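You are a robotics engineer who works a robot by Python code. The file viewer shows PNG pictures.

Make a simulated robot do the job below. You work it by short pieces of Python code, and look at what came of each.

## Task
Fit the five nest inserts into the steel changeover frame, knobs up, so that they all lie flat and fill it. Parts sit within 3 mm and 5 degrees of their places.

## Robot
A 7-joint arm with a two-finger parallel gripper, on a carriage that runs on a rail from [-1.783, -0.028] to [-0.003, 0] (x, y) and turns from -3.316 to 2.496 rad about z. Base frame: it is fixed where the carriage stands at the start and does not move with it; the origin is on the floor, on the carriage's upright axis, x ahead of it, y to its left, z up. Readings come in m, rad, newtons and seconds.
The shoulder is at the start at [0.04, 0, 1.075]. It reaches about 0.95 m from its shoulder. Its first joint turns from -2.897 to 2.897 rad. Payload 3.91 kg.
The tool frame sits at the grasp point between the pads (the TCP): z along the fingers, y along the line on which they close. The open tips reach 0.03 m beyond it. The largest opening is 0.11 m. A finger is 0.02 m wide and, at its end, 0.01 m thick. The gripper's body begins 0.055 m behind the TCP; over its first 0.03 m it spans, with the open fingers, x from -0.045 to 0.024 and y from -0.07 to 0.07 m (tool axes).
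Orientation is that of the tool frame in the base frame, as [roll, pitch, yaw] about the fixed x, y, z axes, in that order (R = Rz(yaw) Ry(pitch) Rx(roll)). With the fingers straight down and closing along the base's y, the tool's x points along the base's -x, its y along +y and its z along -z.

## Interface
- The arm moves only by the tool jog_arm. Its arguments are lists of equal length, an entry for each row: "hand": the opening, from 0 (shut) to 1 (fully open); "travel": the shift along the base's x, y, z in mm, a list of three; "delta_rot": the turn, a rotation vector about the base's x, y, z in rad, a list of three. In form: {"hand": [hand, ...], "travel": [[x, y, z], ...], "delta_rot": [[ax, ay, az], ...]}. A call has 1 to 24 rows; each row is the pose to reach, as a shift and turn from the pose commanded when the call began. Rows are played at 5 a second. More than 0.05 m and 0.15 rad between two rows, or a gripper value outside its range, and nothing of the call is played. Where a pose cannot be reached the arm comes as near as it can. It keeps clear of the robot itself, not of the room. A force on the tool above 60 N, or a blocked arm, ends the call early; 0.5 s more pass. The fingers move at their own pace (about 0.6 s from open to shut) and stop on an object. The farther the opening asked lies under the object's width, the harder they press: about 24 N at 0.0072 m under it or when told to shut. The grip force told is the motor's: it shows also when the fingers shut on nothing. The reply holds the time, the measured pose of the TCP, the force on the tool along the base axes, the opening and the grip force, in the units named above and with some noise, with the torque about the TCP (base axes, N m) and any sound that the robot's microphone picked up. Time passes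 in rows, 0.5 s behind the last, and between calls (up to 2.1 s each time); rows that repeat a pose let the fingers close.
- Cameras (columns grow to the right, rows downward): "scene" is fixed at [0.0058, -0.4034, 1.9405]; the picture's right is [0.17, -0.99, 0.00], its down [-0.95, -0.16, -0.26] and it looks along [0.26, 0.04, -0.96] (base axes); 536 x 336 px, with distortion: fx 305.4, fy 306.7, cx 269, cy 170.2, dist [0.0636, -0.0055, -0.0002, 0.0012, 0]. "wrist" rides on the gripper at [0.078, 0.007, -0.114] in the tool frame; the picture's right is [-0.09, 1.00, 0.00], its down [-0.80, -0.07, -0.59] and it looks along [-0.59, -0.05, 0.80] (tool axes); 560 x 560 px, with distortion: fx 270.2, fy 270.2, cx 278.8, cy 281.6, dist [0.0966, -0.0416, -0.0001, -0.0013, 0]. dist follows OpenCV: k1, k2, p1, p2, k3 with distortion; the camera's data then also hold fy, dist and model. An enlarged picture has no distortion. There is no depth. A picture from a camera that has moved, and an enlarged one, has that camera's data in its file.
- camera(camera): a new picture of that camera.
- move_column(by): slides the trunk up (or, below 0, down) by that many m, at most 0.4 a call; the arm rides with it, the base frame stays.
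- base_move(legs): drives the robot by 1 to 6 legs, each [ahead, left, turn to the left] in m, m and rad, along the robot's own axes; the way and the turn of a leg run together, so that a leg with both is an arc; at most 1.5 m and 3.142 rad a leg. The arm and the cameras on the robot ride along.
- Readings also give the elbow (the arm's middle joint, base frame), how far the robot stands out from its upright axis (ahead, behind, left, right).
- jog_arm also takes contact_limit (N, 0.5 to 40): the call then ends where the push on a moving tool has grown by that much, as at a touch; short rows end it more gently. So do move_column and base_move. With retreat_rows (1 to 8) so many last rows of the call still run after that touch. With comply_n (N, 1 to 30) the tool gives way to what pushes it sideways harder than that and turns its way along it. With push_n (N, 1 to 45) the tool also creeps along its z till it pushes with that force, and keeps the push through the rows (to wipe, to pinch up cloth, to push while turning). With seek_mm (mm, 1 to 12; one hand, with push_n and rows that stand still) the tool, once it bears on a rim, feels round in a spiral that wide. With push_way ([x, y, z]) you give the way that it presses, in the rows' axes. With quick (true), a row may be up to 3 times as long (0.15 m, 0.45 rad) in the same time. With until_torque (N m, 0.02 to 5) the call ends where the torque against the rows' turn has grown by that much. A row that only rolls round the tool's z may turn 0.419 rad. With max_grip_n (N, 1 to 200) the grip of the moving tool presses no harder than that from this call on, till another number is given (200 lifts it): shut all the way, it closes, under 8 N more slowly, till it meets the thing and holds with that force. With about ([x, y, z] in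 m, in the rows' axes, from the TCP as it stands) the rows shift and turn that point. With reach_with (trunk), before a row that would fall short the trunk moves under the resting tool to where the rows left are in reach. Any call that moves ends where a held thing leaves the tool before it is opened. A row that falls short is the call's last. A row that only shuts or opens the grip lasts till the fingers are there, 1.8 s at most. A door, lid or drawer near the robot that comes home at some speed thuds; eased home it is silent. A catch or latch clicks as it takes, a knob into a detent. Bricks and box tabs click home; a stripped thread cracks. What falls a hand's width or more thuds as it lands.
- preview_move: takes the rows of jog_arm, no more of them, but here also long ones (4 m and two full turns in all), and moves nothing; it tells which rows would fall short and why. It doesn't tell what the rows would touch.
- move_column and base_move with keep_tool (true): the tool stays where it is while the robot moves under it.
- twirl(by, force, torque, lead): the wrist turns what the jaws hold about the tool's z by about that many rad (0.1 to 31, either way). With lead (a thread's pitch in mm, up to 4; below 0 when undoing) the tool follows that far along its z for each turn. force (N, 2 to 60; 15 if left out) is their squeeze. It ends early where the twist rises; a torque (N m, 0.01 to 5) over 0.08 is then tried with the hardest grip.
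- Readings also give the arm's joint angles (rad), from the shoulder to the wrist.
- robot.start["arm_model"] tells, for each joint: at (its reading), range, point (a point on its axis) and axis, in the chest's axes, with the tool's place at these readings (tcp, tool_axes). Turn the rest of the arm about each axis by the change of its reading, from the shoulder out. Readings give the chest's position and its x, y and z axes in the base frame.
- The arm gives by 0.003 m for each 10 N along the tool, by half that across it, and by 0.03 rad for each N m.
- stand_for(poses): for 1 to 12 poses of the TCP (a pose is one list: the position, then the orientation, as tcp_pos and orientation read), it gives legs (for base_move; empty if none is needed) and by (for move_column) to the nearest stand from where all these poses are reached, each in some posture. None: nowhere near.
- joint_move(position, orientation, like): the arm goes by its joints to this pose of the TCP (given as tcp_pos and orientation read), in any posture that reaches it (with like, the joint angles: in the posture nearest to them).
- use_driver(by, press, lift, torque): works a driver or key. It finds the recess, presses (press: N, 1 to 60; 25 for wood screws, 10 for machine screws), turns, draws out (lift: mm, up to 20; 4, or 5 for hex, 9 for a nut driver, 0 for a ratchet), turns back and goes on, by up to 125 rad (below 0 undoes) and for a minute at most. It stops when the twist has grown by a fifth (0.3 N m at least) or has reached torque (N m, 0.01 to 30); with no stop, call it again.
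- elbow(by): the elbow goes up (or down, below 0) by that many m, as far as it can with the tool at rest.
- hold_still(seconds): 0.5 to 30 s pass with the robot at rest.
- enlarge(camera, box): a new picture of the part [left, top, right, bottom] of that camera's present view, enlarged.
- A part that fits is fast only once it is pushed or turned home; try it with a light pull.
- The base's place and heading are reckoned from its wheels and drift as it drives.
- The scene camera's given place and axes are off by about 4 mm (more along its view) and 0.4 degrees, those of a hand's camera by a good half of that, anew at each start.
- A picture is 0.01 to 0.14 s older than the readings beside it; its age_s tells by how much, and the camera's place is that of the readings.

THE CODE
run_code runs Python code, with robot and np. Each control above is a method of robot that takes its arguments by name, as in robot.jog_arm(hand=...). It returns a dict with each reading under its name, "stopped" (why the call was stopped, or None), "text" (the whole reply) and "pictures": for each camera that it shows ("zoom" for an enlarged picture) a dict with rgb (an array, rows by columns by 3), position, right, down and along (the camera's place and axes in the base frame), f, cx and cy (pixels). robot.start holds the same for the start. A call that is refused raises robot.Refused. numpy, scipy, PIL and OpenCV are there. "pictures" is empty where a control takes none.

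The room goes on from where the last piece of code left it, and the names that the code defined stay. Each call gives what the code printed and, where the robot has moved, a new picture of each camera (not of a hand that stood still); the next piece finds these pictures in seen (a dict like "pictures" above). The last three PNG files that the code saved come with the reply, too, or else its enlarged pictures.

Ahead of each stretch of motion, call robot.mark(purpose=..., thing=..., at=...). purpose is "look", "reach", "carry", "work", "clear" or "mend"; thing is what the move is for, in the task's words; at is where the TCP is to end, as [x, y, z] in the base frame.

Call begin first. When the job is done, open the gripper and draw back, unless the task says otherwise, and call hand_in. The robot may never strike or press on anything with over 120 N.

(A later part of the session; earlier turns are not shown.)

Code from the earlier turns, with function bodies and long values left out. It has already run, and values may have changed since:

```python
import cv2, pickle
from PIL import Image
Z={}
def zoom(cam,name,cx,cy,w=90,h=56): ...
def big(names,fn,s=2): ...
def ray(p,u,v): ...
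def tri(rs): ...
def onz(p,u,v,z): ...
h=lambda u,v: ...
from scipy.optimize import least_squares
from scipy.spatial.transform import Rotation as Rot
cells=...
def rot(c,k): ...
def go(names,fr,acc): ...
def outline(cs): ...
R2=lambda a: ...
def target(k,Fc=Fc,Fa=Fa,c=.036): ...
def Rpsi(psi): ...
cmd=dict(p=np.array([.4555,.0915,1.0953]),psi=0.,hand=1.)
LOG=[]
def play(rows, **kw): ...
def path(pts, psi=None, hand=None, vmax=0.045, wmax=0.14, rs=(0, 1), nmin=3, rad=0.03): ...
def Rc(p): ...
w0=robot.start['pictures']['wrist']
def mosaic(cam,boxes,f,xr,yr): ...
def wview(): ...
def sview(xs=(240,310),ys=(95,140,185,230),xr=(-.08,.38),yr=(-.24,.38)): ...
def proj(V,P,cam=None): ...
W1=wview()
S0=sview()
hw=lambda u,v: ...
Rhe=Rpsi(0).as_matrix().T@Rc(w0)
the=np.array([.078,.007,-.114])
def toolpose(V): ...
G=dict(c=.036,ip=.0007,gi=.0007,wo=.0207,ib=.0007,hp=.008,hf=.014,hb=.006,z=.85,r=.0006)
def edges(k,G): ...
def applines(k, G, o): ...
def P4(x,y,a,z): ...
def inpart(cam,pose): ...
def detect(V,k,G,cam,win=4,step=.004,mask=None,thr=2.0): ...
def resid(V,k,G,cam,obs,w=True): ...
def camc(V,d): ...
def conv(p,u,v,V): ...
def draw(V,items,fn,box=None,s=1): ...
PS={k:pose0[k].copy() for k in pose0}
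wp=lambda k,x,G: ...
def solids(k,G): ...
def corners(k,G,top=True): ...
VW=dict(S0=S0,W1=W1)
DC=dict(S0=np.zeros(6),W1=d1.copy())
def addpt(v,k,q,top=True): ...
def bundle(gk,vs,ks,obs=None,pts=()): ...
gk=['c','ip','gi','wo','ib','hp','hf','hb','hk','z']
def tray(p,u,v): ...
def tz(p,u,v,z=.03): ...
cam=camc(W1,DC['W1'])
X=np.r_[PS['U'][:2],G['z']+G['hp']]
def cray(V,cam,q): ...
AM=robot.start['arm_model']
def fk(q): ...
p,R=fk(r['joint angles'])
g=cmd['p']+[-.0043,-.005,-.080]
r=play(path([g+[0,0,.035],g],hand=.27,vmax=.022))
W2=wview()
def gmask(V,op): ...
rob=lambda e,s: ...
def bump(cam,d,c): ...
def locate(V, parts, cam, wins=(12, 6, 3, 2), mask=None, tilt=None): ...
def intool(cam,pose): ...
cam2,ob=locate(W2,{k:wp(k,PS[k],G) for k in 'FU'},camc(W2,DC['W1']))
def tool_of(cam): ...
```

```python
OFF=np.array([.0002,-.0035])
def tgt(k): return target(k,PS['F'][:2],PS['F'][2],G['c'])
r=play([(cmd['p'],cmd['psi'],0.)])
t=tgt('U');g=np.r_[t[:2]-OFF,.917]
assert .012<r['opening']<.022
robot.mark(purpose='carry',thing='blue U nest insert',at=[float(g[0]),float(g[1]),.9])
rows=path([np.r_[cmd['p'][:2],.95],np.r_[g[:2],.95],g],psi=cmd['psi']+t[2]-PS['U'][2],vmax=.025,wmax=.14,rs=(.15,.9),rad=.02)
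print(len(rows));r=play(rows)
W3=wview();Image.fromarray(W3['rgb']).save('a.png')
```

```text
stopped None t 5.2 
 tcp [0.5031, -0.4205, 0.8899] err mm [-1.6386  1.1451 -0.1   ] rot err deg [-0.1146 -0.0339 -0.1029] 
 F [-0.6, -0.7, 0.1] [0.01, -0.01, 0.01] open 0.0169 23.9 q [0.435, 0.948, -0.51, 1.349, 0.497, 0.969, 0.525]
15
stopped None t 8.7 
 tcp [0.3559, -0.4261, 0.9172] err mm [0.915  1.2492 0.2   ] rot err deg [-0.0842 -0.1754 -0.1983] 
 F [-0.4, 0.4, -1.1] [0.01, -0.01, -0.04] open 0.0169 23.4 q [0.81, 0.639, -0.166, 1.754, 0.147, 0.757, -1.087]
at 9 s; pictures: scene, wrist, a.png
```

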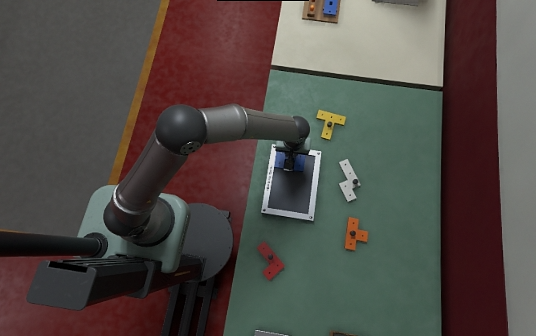

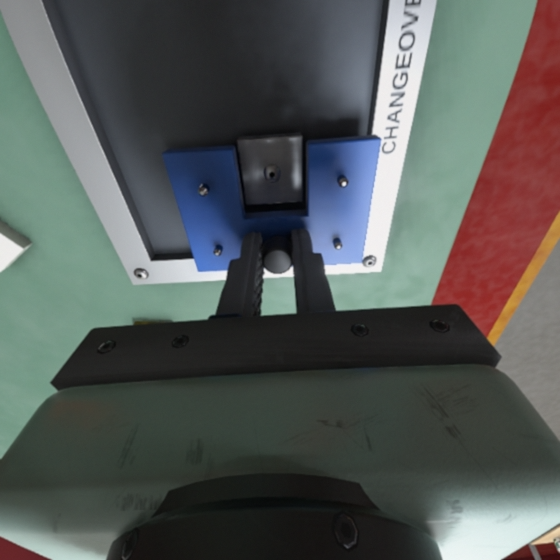

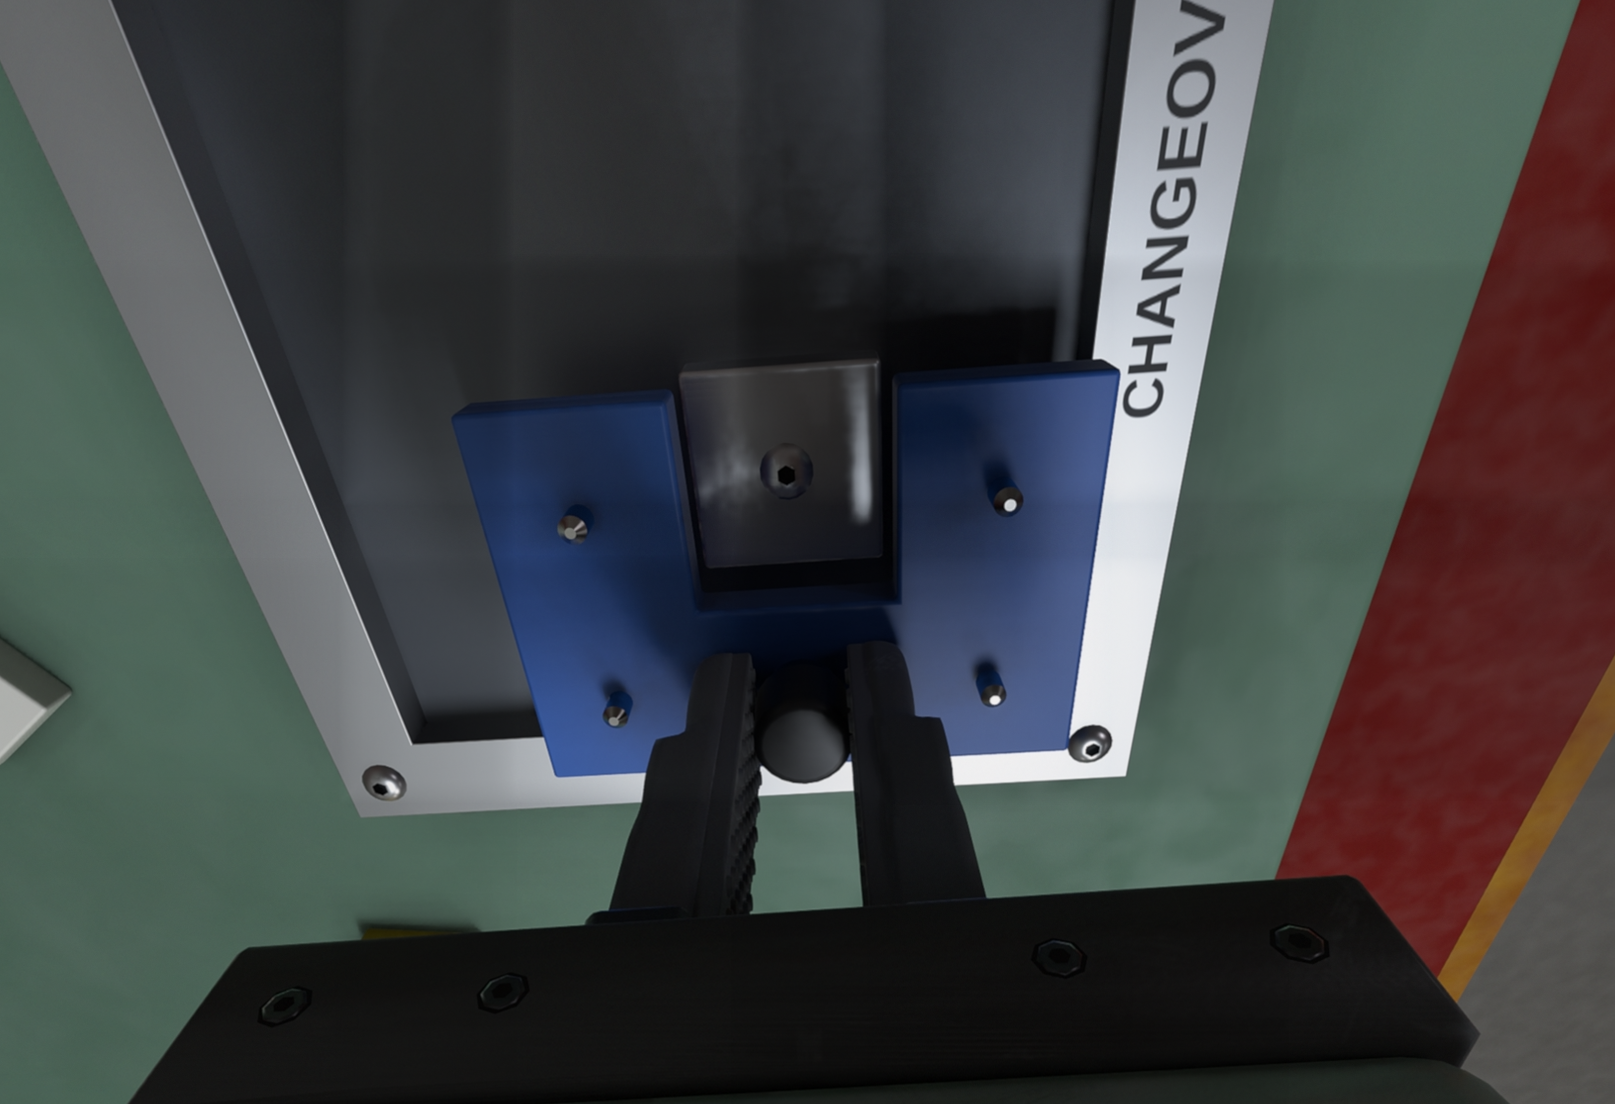

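```python
I4=(np.eye(3),np.zeros(3));TIP=np.array([-.002,-.0007,.032]);OZ=-.0305
def cam_expect():
    Rt=Rpsi(cmd['psi']).as_matrix();return Rt@Rhe,cmd['p']+np.r_[OFF,OZ]+Rt@(the-TIP)
def pmask(V,k,cam,dil=3,toponly=False):
    m=np.zeros(V['ok'].shape,'u1');a=proj(V,corners(k,G,True),cam);b=proj(V,corners(k,G,False),cam)
    cv2.fillPoly(m,[a.round().astype(int)],1)
    if not toponly:
        for i in range(len(a)):cv2.fillPoly(m,[np.array([a[i-1],a[i],b[i],b[i-1]]).round().astype(int)],1)
    return cv2.dilate(m,np.ones((2*dil+1,)*2,'u1'))>0
def rel(camF,camP):
    R=camF[0]@camP[0].T;return R,camF[1]-R@camP[1]
def report(k,pose):
    t=tgt(k);R,p=pose;e=np.degrees((Rot.from_matrix(R)*Rot.from_rotvec([0,0,-t[2]])).as_rotvec())
    pb=p-R[:,2]*G['hp']
    print(k,'bottom offset mm',(pb[:2]-t[:2])*1000,'bottom over rim',round((pb[2]-G['z']-G['hf'])*1000,2),'rot deg',e)
    return pb[:2]-t[:2],np.radians(e[2]),pb[2]-G['z']-G['hf']
W3['mask']=gmask(W3,.017)
cP,obP=locate(W3,{'U':I4},inpart(cam2,wp('U',PS['U'],G)),wins=(6,3,2))
print(intool(cP,I4))
cF,obF=locate(W3,{'F':wp('F',PS['F'],G)},cam_expect(),mask=W3['mask']|pmask(W3,'U',cP),wins=(8,5,3,2))
print(tool_of(cF),cmd);report('U',rel(cF,cP))
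draw(W3,[('U',cP,obP['U']),('F',inpart(cF,wp('F',PS['F'],G)),obF['F'])],'a.png',[0,0,1300,850])
```

```text
['U'] n 199 inl 0.74 med 0.32
(array([-1.6965, -0.7878, 33.0319]), array([[-0.0259,  0.9997, -0.0007],
       [ 0.9997,  0.0259,  0.0005],
       [ 0.0006, -0.0007, -1.    ]]))
['F'] n 344 inl 0.88 med 0.2
(array([ 0.3561, -0.4301,  0.8851]), array([-0.143 , -0.1177, -0.4383])) {'p': array([ 0.355 , -0.4273,  0.917 ]), 'psi': 0.04205127276517473, 'hand': 0.0}
U bottom offset mm [0.6331 0.6364] bottom over rim 7.93 rot deg [-0.1761 -0.0763 -0.2039]
at 9 s; pictures: a.png
```

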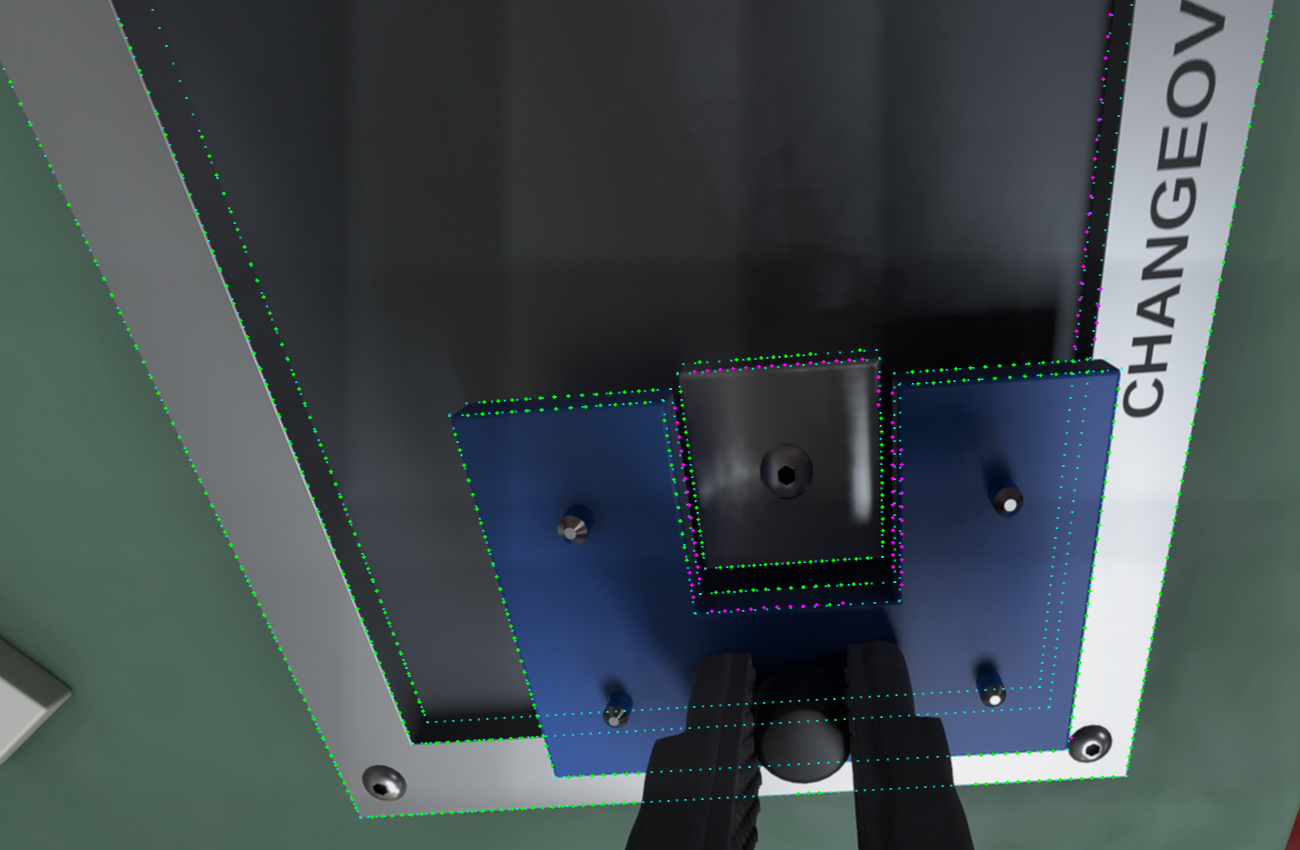

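```python
def wpx(q):
    x=(q[0]-W1['cx'])/850;y=(q[1]-W1['cy'])/850
    return cv2.projectPoints(np.array([[x,y,1.]]),np.zeros(3),np.zeros(3),np.array([[270.2,0,278.8],[0,270.2,281.6],[0,0,1]]),w0['dist'])[0].ravel()
ims=[]
for i,q in enumerate([(570,480),(1010,450),(500,740),(1020,700)]):
    p=zoom('wrist',f'z{i}',*wpx(q),94,94);ims.append(p['rgb'])
Image.fromarray(np.vstack([np.hstack(ims[:2]),np.hstack(ims[2:])])).save('a.png')
def crops(V,qs,fn,hw_=20,s=8):
    o=[]
    for q in qs:
        M=np.array([[s,0,hw_*s-q[0]*s],[0,s,hw_*s-q[1]*s]],float)
        im=cv2.warpAffine(V['rgb'],M,(2*hw_*s,2*hw_*s),flags=cv2.INTER_CUBIC);im=(255*(im/255)**.6).astype('u1')
        cv2.drawMarker(im,(hw_*s,hw_*s),(255,0,0),cv2.MARKER_CROSS,14,1);cv2.circle(im,(hw_*s,hw_*s),9*s,(255,0,0),1);o.append(im)
    while len(o)%4:o.append(o[0]*0)
    Image.fromarray(np.vstack([np.hstack(o[i:i+4]) for i in range(0,len(o),4)])).save(fn)
def pins(k): return np.array([[x*G['c'],y*G['c'],.009] for x,y in cells[k][1:]])
c=G['c'];scr=np.array([[1.5*c,.5*c,.003],[3*c+.01,2*c+.01,.003],[3*c+.01,-2*c-.01,.003]])
crops(W3,list(proj(W3,pins('U'),cP))+list(proj(W3,scr,inpart(cF,wp('F',PS['F'],G)))),'b.png')
```

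```text
at 9 s; pictures: a.png, b.png
```

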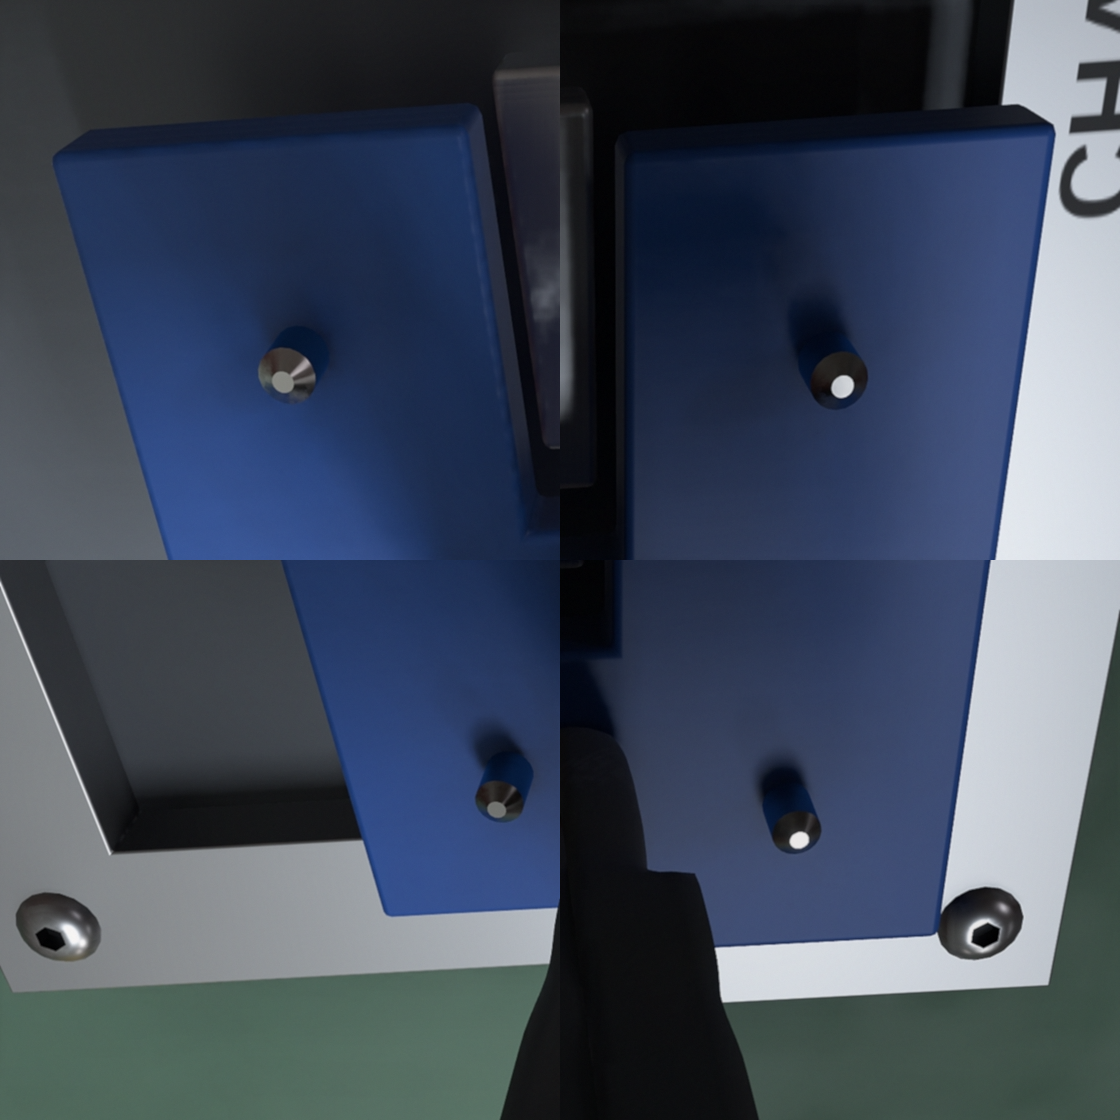

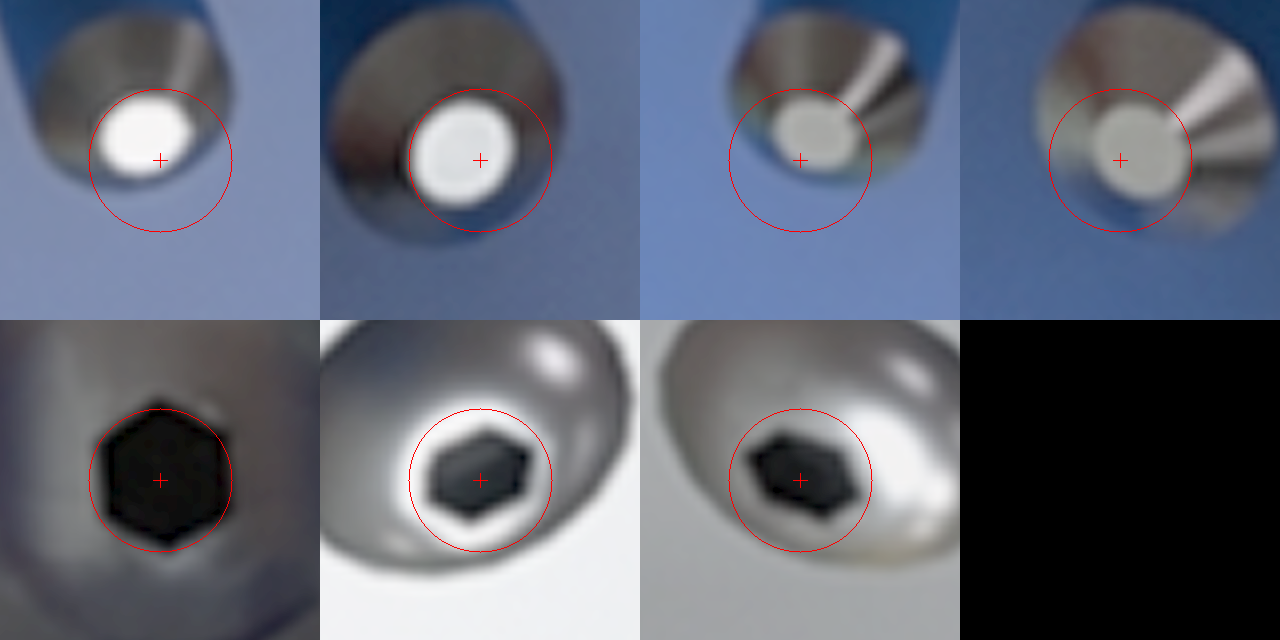

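```python
qp=proj(W3,pins('U'),cP)+np.array([[-1.75,-2.9],[-1.9,-1],[1.9,-3.25],[2.4,-1.1]])
def pins(k,hh=.008): return np.array([[x*G['c'],y*G['c'],hh] for x,y in cells[k][1:]])
for hh in (.0075,.008):
    rr=least_squares(lambda d:np.r_[(proj(W3,pins('U',hh),bump(cP,d,np.zeros(3)))-qp).ravel(),d[:2]/10],np.zeros(6));print(hh,rr.fun)
    report('U',rel(cF,bump(cP,rr.x,np.zeros(3))))
G['rf']=.0003;G['r']=.0008
def applines(k,G,o):
    A,B,D,N,T=edges(k,G);ez=np.array([0,0,1.]);r=np.full((len(A),1),G['r'])
    if k=='F': r[:16]=G['rf'];r[1:8:2]=0
    off=-N*r-ez*T[:,None]*r
    v=o-A;a=(v*N).sum(1);b=v[:,2];front=a>0;L=np.hypot(a,b)
    m=(N*b[:,None]-ez*a[:,None])/L[:,None]
    crease=front&(T>0);m[crease]=(N[crease]*.5+ez*.866)
    return A+off+m*r,B+off+m*r,N,T,front,a/L
VW.update(W2=W2,W3=W3)
def dcof(V,cam): return np.r_[Rot.from_matrix(cam[0]@V['R'].T).as_rotvec(),cam[1]-V['position']]
DC['W2']=dcof(W2,cam2);DC['W3']=dcof(W3,cF);W3['maskF']=W3['mask']|pmask(W3,'U',cP)
G0=dict(G);PS0={k:v.copy() for k,v in PS.items()};G['c']=.036
for it in range(2):
    obs={(v,k):detect(VW[v],k,G,inpart(camc(VW[v],DC[v]),wp(k,PS[k],G)),win=2,mask=VW[v].get('maskF',VW[v]['mask']),step=.008 if v=='S0' else .003) for v,ks in (('S0','FUTNtL'),('W1','FU'),('W2','FU'),('W3','F')) for k in ks}
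    bundle(gk[1:],['S0','W1','W2','W3'],list('FUTNtL'),obs=obs)
for k in PS:print(k,(PS[k]-PS0[k])*1000)
cP,obP=locate(W3,{'U':I4},cP,wins=(3,2));print(intool(cP,I4))
cF=camc(W3,DC['W3']);print(tool_of(cF),tool_of(camc(W2,DC['W2']))[0]);e=report('U',rel(cF,cP))
```

```text
0.0075 [ 0.0595  0.0349 -0.135  -0.0189 -0.0137  0.2025  0.097  -0.1872 -0.2563  0.0349]
U bottom offset mm [0.8934 0.6412] bottom over rim 7.8 rot deg [-0.1577  0.0707 -0.1976]
0.008 [ 0.0595  0.0349 -0.135  -0.0189 -0.0137  0.2025  0.097  -0.1872 -0.2563  0.0349]
U bottom offset mm [0.8927 0.6398] bottom over rim 7.3 rot deg [-0.1577  0.0707 -0.1976]
rms 0.2788252374780254 {'c': 36.0, 'ip': 0.49, 'gi': 0.02, 'wo': 20.15, 'ib': 0.1, 'hp': 9.57, 'hf': 19.19, 'hb': 9.72, 'z': 845.96, 'r': 0.8, 'hk': 18.96, 'rf': 0.3}
S0 [-0.2519  0.1923 -0.0037] [-0.227  -3.1526 -1.6691]
W1 [-0.0486 -0.2988  0.0524] [ 0.276   1.5396 -0.5176]
W2 [-0.0041 -0.1371 -0.0688] [2.2    0.3409 1.0546]
W3 [ 0.1074 -0.0693 -0.0887] [-2.4084 -1.11   -0.4125]
rms 0.27128822690273147 {'c': 36.0, 'ip': 0.41, 'gi': 0.15, 'wo': 20.35, 'ib': -0.04, 'hp': 9.4, 'hf': 19.18, 'hb': 9.74, 'z': 845.69, 'r': 0.8, 'hk': 18.9, 'rf': 0.3}
S0 [-0.2724  0.2531  0.0194] [-0.0542 -3.1202  0.3034]
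W1 [-0.0511 -0.2522  0.078 ] [ 0.3045  1.5638 -0.5391]
W2 [ 0.046  -0.0253 -0.0808] [2.4076 0.1944 0.8889]
W3 [ 0.0166 -0.0042 -0.101 ] [-2.6878 -0.9967 -0.35  ]
U [0.1907 0.3747 3.0166]
T [ 0.319  -0.2595  1.2753]
N [-0.1255 -1.1418  1.8215]
t [-0.7542 -1.672   1.5175]
L [-1.7018 -0.7498  0.7634]
F [-0.5909 -0.4121  2.009 ]
['U'] n 193 inl 0.92 med 0.23
(array([-1.9103, -0.844 , 33.5422]), array([[-0.0254,  0.9997,  0.0003],
       [ 0.9997,  0.0254, -0.0011],
       [-0.0011,  0.0003, -1.    ]]))
(array([ 0.3554, -0.4301,  0.8842]), array([-0.2016, -0.0983, -0.348 ])) [ 0.5051 -0.4243  0.8587]
U bottom offset mm [0.7848 0.781 ] bottom over rim 8.39 rot deg [-0.1381 -0.1145 -0.196 ]
at 9 s; pictures: none, as the robot has not moved
```

```python
g=cmd['p']+[-.0008,-.0007,-.006]
r=play([(g,cmd['psi']+np.radians(.2),0.)])
OFF=np.array([.0003,-.0028]);OZ=-.0325
placed={}
def measure(k,cP,op=.017,show=True):
    V=wview();V['mask']=gmask(V,op)
    cP,obP=locate(V,{k:I4},cP,wins=(6,3,2));print('in tool',intool(cP,I4)[0])
    parts={'F':wp('F',PS['F'],G)};m=V['mask']|pmask(V,k,cP)
    cF,obF=locate(V,parts,cam_expect(),mask=m,wins=(8,5,3,2))
    tp,rv=tool_of(cF);print('tip-cmd',(tp-cmd['p'])*1000,rv);e=report(k,rel(cF,cP))
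    if show:draw(V,[(k,cP,obP[k]),('F',inpart(cF,parts['F']),obF['F'])],'a.png',[150,100,1450,950])
    return V,cP,cF,e
W4,cP,cF,e=measure('U',cP)
```

```text
stopped None t 9.2 
 tcp [0.3538, -0.4281, 0.9119] err mm [-0.385  -0.0508  0.9   ] rot err deg [-0.0859 -0.1187  0.0601] 
 F [0.6, 0.1, -0.3] [-0.01, 0.01, 0.04] open 0.0169 24.3 q [0.817, 0.649, -0.162, 1.754, 0.147, 0.747, -1.1]
['U'] n 196 inl 0.9 med 0.21
in tool [-1.9214 -0.8334 33.5553]
['F'] n 327 inl 0.87 med 0.26
tip-cmd [  0.1589  -3.7027 -31.1887] [-0.2135 -0.1249 -0.0795]
U bottom offset mm [-0.2407 -0.8471] bottom over rim 3.98 rot deg [-0.2274 -0.14    0.2408]
at 9 s; pictures: scene, wrist, a.png
```

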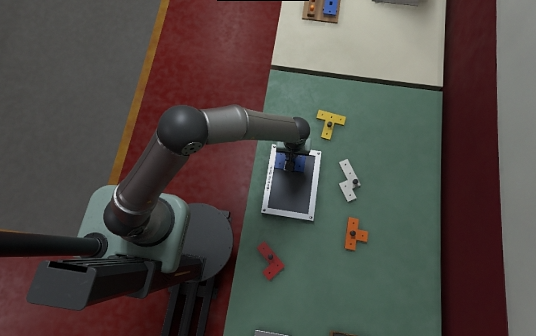

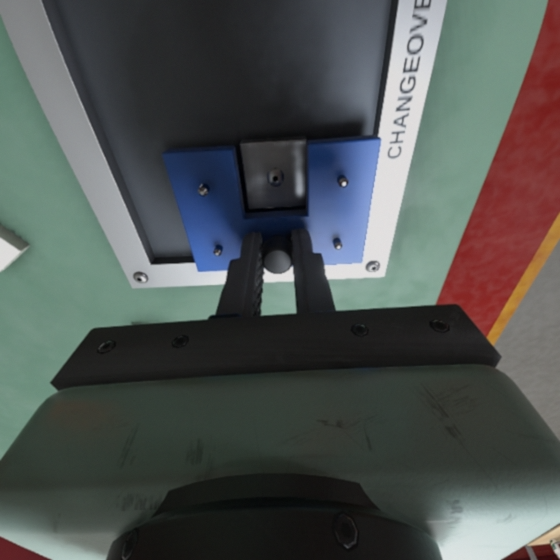

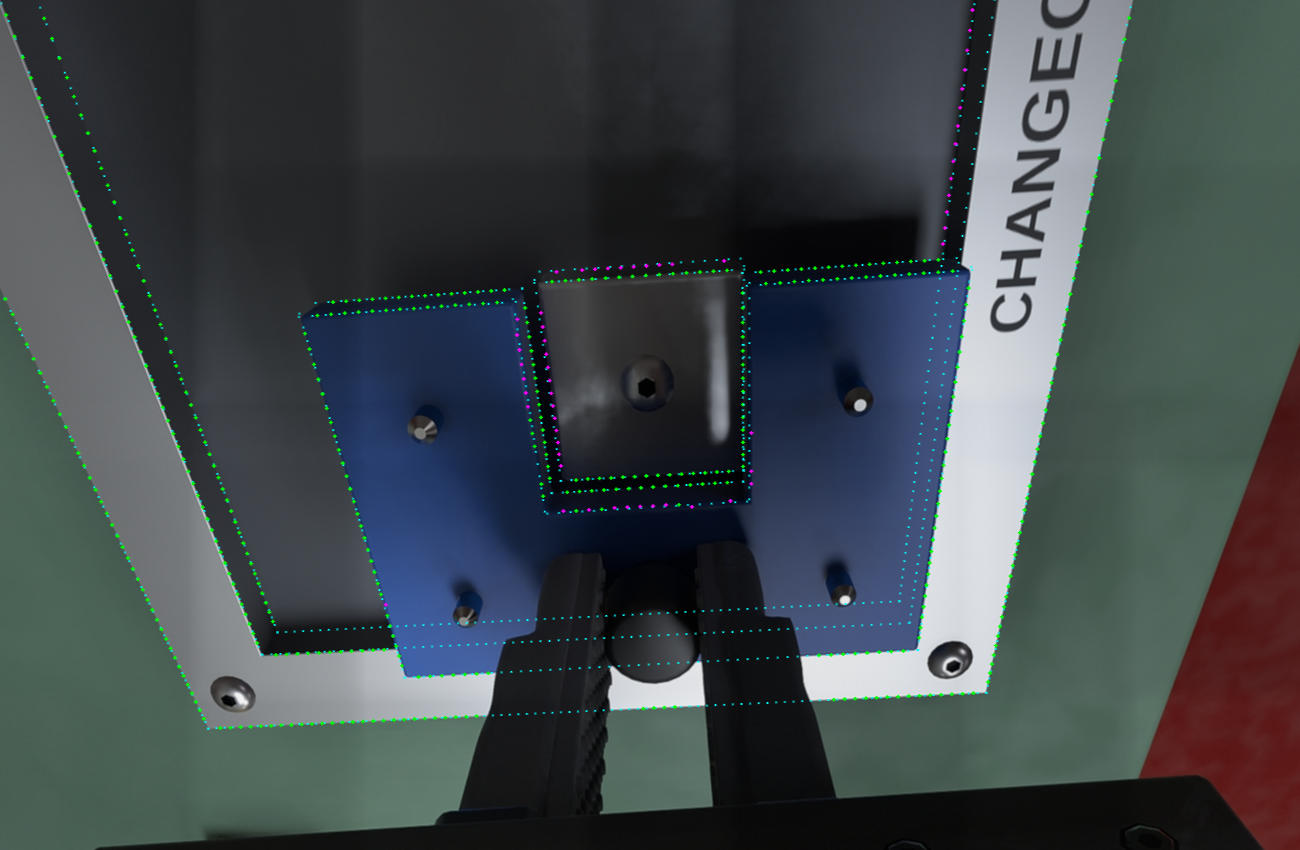

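```python
print(W4['position'],seen['wrist']['position'],seen['wrist']['age_s'])
W5,cP,cF,e=measure('U',cP,show=False);print(W5['position'])
for c_,r in LOG:
    p,R=fk(r['joint angles']);print(r['t'],(p+r['chest position']-c_['p'])*1000,np.degrees((Rot.from_matrix(R)*Rpsi(c_['psi']).inv()).as_rotvec()),r['chest position'])
Image.fromarray(W5['rgb'][330:650,600:1150]).save('a.png')
```

```text
[ 0.2769 -0.4258  1.026 ] [ 0.2769 -0.4258  1.026 ] 0.117
['U'] n 197 inl 0.89 med 0.22
in tool [-1.9219 -0.8338 33.5555]
['F'] n 327 inl 0.87 med 0.26
tip-cmd [  0.1553  -3.7055 -31.1861] [-0.2103 -0.1282 -0.0779]
U bottom offset mm [-0.2433 -0.8498] bottom over rim 3.98 rot deg [-0.2244 -0.1427  0.2421]
[ 0.2769 -0.4258  1.026 ]
3.3 [-0.5379  0.1788  2.3227] [ 0.319   0.1023 -0.1146] [-0.0007, -0.0007, 1.0764]
4.6 [-2.2874 -0.0907  1.4936] [-0.299   0.0318 -0.1216] [-0.0008, -0.0006, 1.0764]
5.2 [-2.7599  0.1547  0.9279] [-0.2532  0.0395 -0.0845] [-0.0008, -0.0006, 1.0764]
8.7 [-0.3514  0.5685  2.1346] [-0.0922 -0.219  -0.3199] [-0.0007, -0.0006, 1.0764]
9.2 [-0.9786 -0.3816  2.6219] [-0.0804 -0.2087  0.0057] [-0.0007, -0.0007, 1.0763]
at 9 s; pictures: a.png
```

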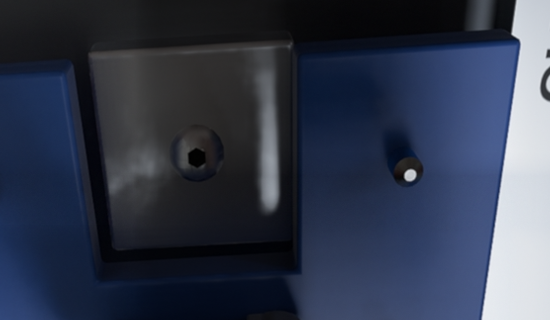

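```python
xy=cmd['p'][:2]+[.0002,.0008];ps=cmd['psi']-np.radians(.18)
r=play([(np.r_[xy,z],ps,0.) for z in (.9103,.9093,.908,.906,.903,.900,.8975)],contact_limit=5)
print(r['text'])
```

```text
stopped stopped in row 7: the force on the tool changed by as much as was asked; the commanded pose now lies on the row's line, as far along as the tool got t 11.4 
 tcp [0.3544, -0.4271, 0.9007] err mm [0.015  0.1492 3.2   ] rot err deg [-0.1433 -0.1211  0.2401] 
 F [-0.4, 0.0, 0.5] [-0.05, -0.01, -0.02] open 0.0169 24.0 q [0.819, 0.67, -0.157, 1.759, 0.15, 0.721, -1.101]
t: 11.4
tcp_pos: [0.3544, -0.4271, 0.9007]
orientation: [-3.139, 0.002, -3.095]
contact_force: [-0.4, 0.0, 0.5]
torque: [-0.05, -0.01, -0.02]
opening: 0.0169
gripper_force: 24.0
joint angles: [0.819, 0.67, -0.157, 1.759, 0.15, 0.721, -1.101]
elbow: [0.2172, -0.1964, 1.3511]
joints allow a turn about the tool's z of: [4.887, -2.793]
trunk travel left (down, up): [-0.52, 0.07]
robot x, y, heading: [0.0007, -0.0005, -0.004]
stands out: [0.41, 1.995, 0.222, 0.486]
chest position: [-0.0008, -0.0006, 1.0763]
chest axes: [[1.0, 0.0, 0.0], [0.0, 1.0, 0.0], [0.0, 0.0, 1.0]]
stopped in row 7: the force on the tool changed by as much as was asked; the commanded pose now lies on the row's line, as far along as the tool got
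at 11 s; pictures: scene, wrist
```

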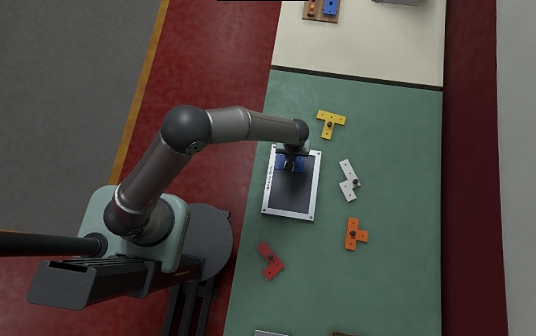

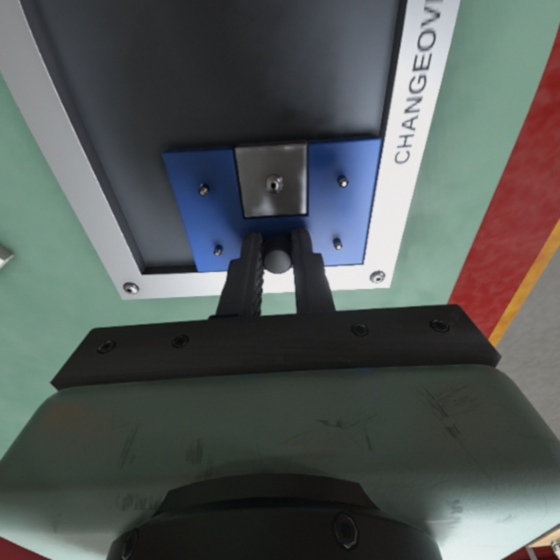

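```python
cmd['p'][2]=.8995;OZ=-.032
W6,cP,cF,e=measure('U',cP)
p,R=fk(LOG[-1][1]['joint angles']);print(p+LOG[-1][1]['chest position'])
Image.fromarray(W6['rgb'][300:900,350:1250]).save('b.png')
```

```text
['U'] n 189 inl 0.74 med 0.41
in tool [-1.8773 -0.7665 33.4862]
['F'] n 285 inl 0.91 med 0.22
tip-cmd [  0.4531  -3.7412 -32.9698] [-0.2354 -0.1239  0.0869]
U bottom offset mm [ 0.1986 -0.0149] bottom over rim -9.23 rot deg [-0.1902 -0.0931  0.1857]
[ 0.3535 -0.4275  0.901 ]
at 11 s; pictures: a.png, b.png
```

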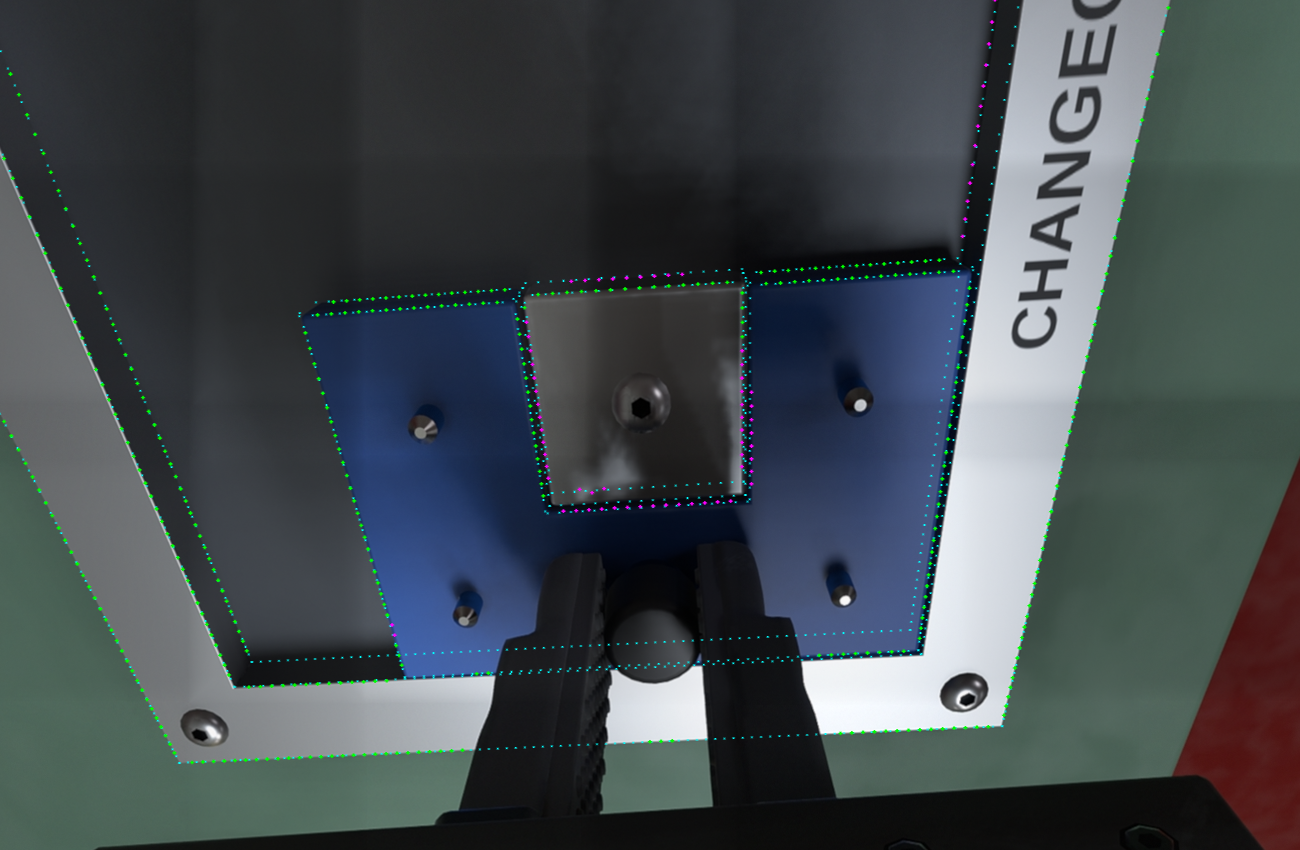

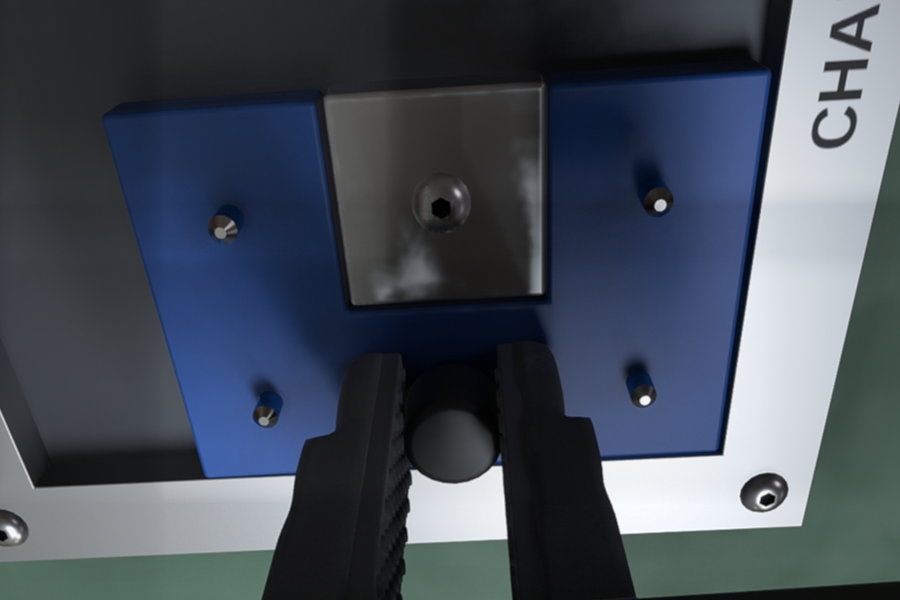

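```python
placed['U']=rel(cF,cP)
cmd['p'][2]=.8987;OFF=np.array([.0003,-.0036])
def release_and_reach(k,name,psi,zg=.891):
    robot.mark(purpose='clear',thing='placed nest insert',at=[float(cmd['p'][0]),float(cmd['p'][1]),.94])
    play([(cmd['p'],cmd['psi'],.27)])
    g=np.r_[PS[k][:2]-OFF,zg]
    robot.mark(purpose='reach',thing=name,at=g.tolist())
    rows=vpath(g,psi,.955,.27)
    print(len(rows));return play(rows)
def vpath(g,psi,zc,hand,up=(.010,.026),down=(.026,.011,.003,0),vmax=.042,wmax=.146):
    # straight up, over, straight down
    p0=cmd['p'].copy();rows=[(p0+[0,0,u],cmd['psi'],hand) for u in up]
    cmd['p']=rows[-1][0]
    try: rows+=path([np.r_[p0[:2],zc],np.r_[g[:2],zc],g+[0,0,down[0]]],psi=psi,hand=hand,vmax=vmax,wmax=wmax,rad=.025)
    finally: cmd['p']=p0
    return rows+[(g+[0,0,d],psi,hand) for d in down[1:]]
def atpick(k):
    V=wview();V['mask']=gmask(V,.03);ps=wp(k,PS[k],G)
    cam,ob=locate(V,{k:ps},cam_expect(),wins=(16,10,6,3,2))
    tp,rv=tool_of(cam);print('in tool',intool(cam,ps)[0],'tip-cmd',(tp-cmd['p'])*1000,rv)
    draw(V,[(k,inpart(cam,ps),ob[k])],'a.png',[150,100,1450,950]);return V,inpart(cam,ps)
r=release_and_reach('N','grey N nest insert',np.radians(-57))
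V,cP=atpick('N')
```

```text
stopped None t 12.0 
 tcp [0.3544, -0.4271, 0.9007] err mm [0.015  0.1492 2.    ] rot err deg [-0.1433 -0.1211  0.2401] 
 F [-0.1, -0.1, 0.3] [-0.02, 0.0, -0.02] open 0.0297 0.0 q [0.819, 0.67, -0.157, 1.759, 0.15, 0.721, -1.101]
14
stopped None t 15.3 
 tcp [0.2999, -0.6686, 0.8918] err mm [-0.7468  1.405   0.8   ] rot err deg [-0.0665 -0.0029  0.2432] 
 F [0.7, 0.1, -0.4] [0.02, 0.01, 0.06] open 0.0297 0.0 q [1.077, 1.201, -0.358, 0.738, 0.349, 1.243, -0.337]
['N'] n 189 inl 0.98 med 0.3
in tool [-2.0779 -0.7977 36.4175] tip-cmd [  0.3697  -3.545  -31.4854] [0.827  0.3954 0.2202]
at 15 s; pictures: scene, wrist, a.png
```

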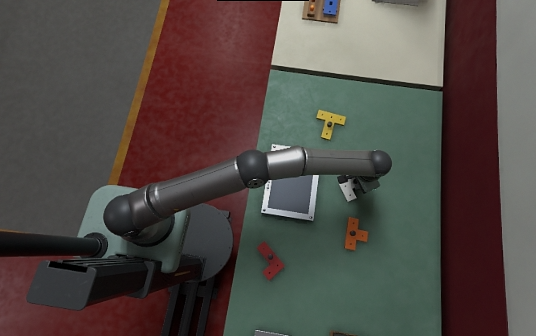

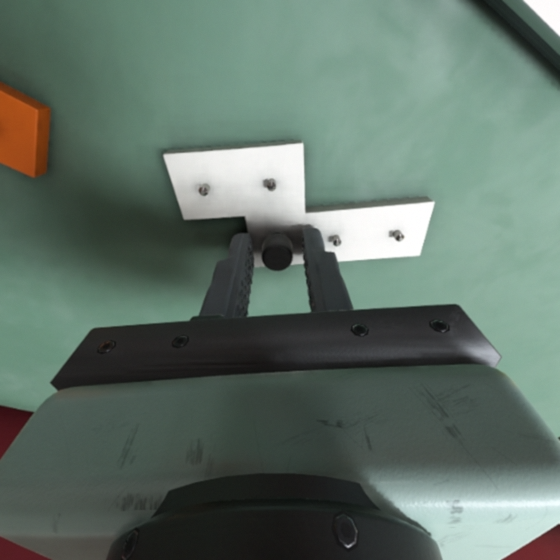

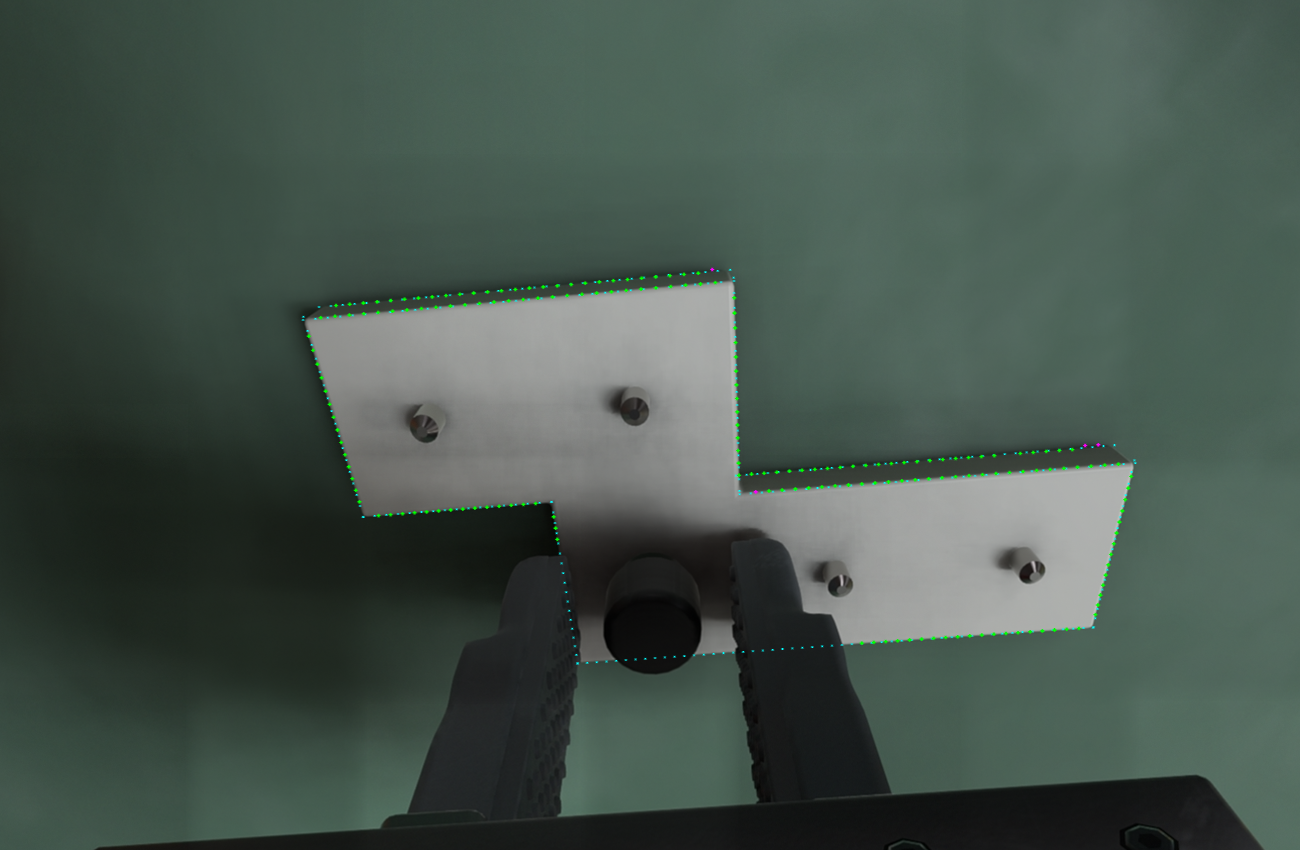

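```python
def grip_and_carry(k,name,cP,wind=0,zh=.9145,bias=(0,0)):
    r=play([(cmd['p'],cmd['psi'],0.)]);assert .012<r['opening']<.022
    t=tgt(k);g=np.r_[t[:2]-OFF+bias,zh];psi=cmd['psi']+t[2]-PS[k][2]+wind*2*np.pi
    robot.mark(purpose='carry',thing=name,at=[float(g[0]),float(g[1]),.9])
    rows=vpath(g,psi,.955,0.,up=(.012,.034),down=(.026,.012,.004,.001,0),vmax=.036)
    print(len(rows),np.degrees(psi))
    if len(rows)>24:
        n=min(24,len(rows)-4)
        if len(rows)-4>24: 
            r=play(rows[:len(rows)-28]);assert not r['stopped'];rows=rows[len(rows)-28:]
        r=play(rows[:n]);assert not r['stopped'];rows=rows[n:]
    return play(rows)
r=grip_and_carry('N','grey N nest insert',cP)
V,cP,cF,e=measure('N',cP)
```

```text
stopped None t 15.8 
 tcp [0.2999, -0.6687, 0.8918] err mm [-0.7468  1.305   0.8   ] rot err deg [-0.0665 -0.0029  0.2432] 
 F [0.1, -0.9, -0.2] [0.05, 0.04, 0.0] open 0.0166 23.5 q [1.077, 1.201, -0.358, 0.738, 0.349, 1.243, -0.337]
13 -88.98893505049064
stopped None t 18.7 
 tcp [0.2845, -0.4997, 0.9134] err mm [ 1.2455  0.7866 -1.1   ] rot err deg [0.1129 0.0933 0.0893] 
 F [-0.1, -0.3, -0.5] [0.0, -0.01, 0.01] open 0.0166 24.6 q [0.766, 0.754, -0.497, 1.649, 0.445, 0.853, 0.103]
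['N'] n 194 inl 0.94 med 0.32
in tool [-2.3845 -0.7042 35.5824]
['F'] n 358 inl 0.84 med 0.3
tip-cmd [  0.5574  -2.2675 -33.2048] [-0.0203 -0.1516  0.1961]
N bottom offset mm [0.2653 0.8118] bottom over rim 3.44 rot deg [-0.8221  0.0322 -0.1039]
at 19 s; pictures: scene, wrist, a.png
```

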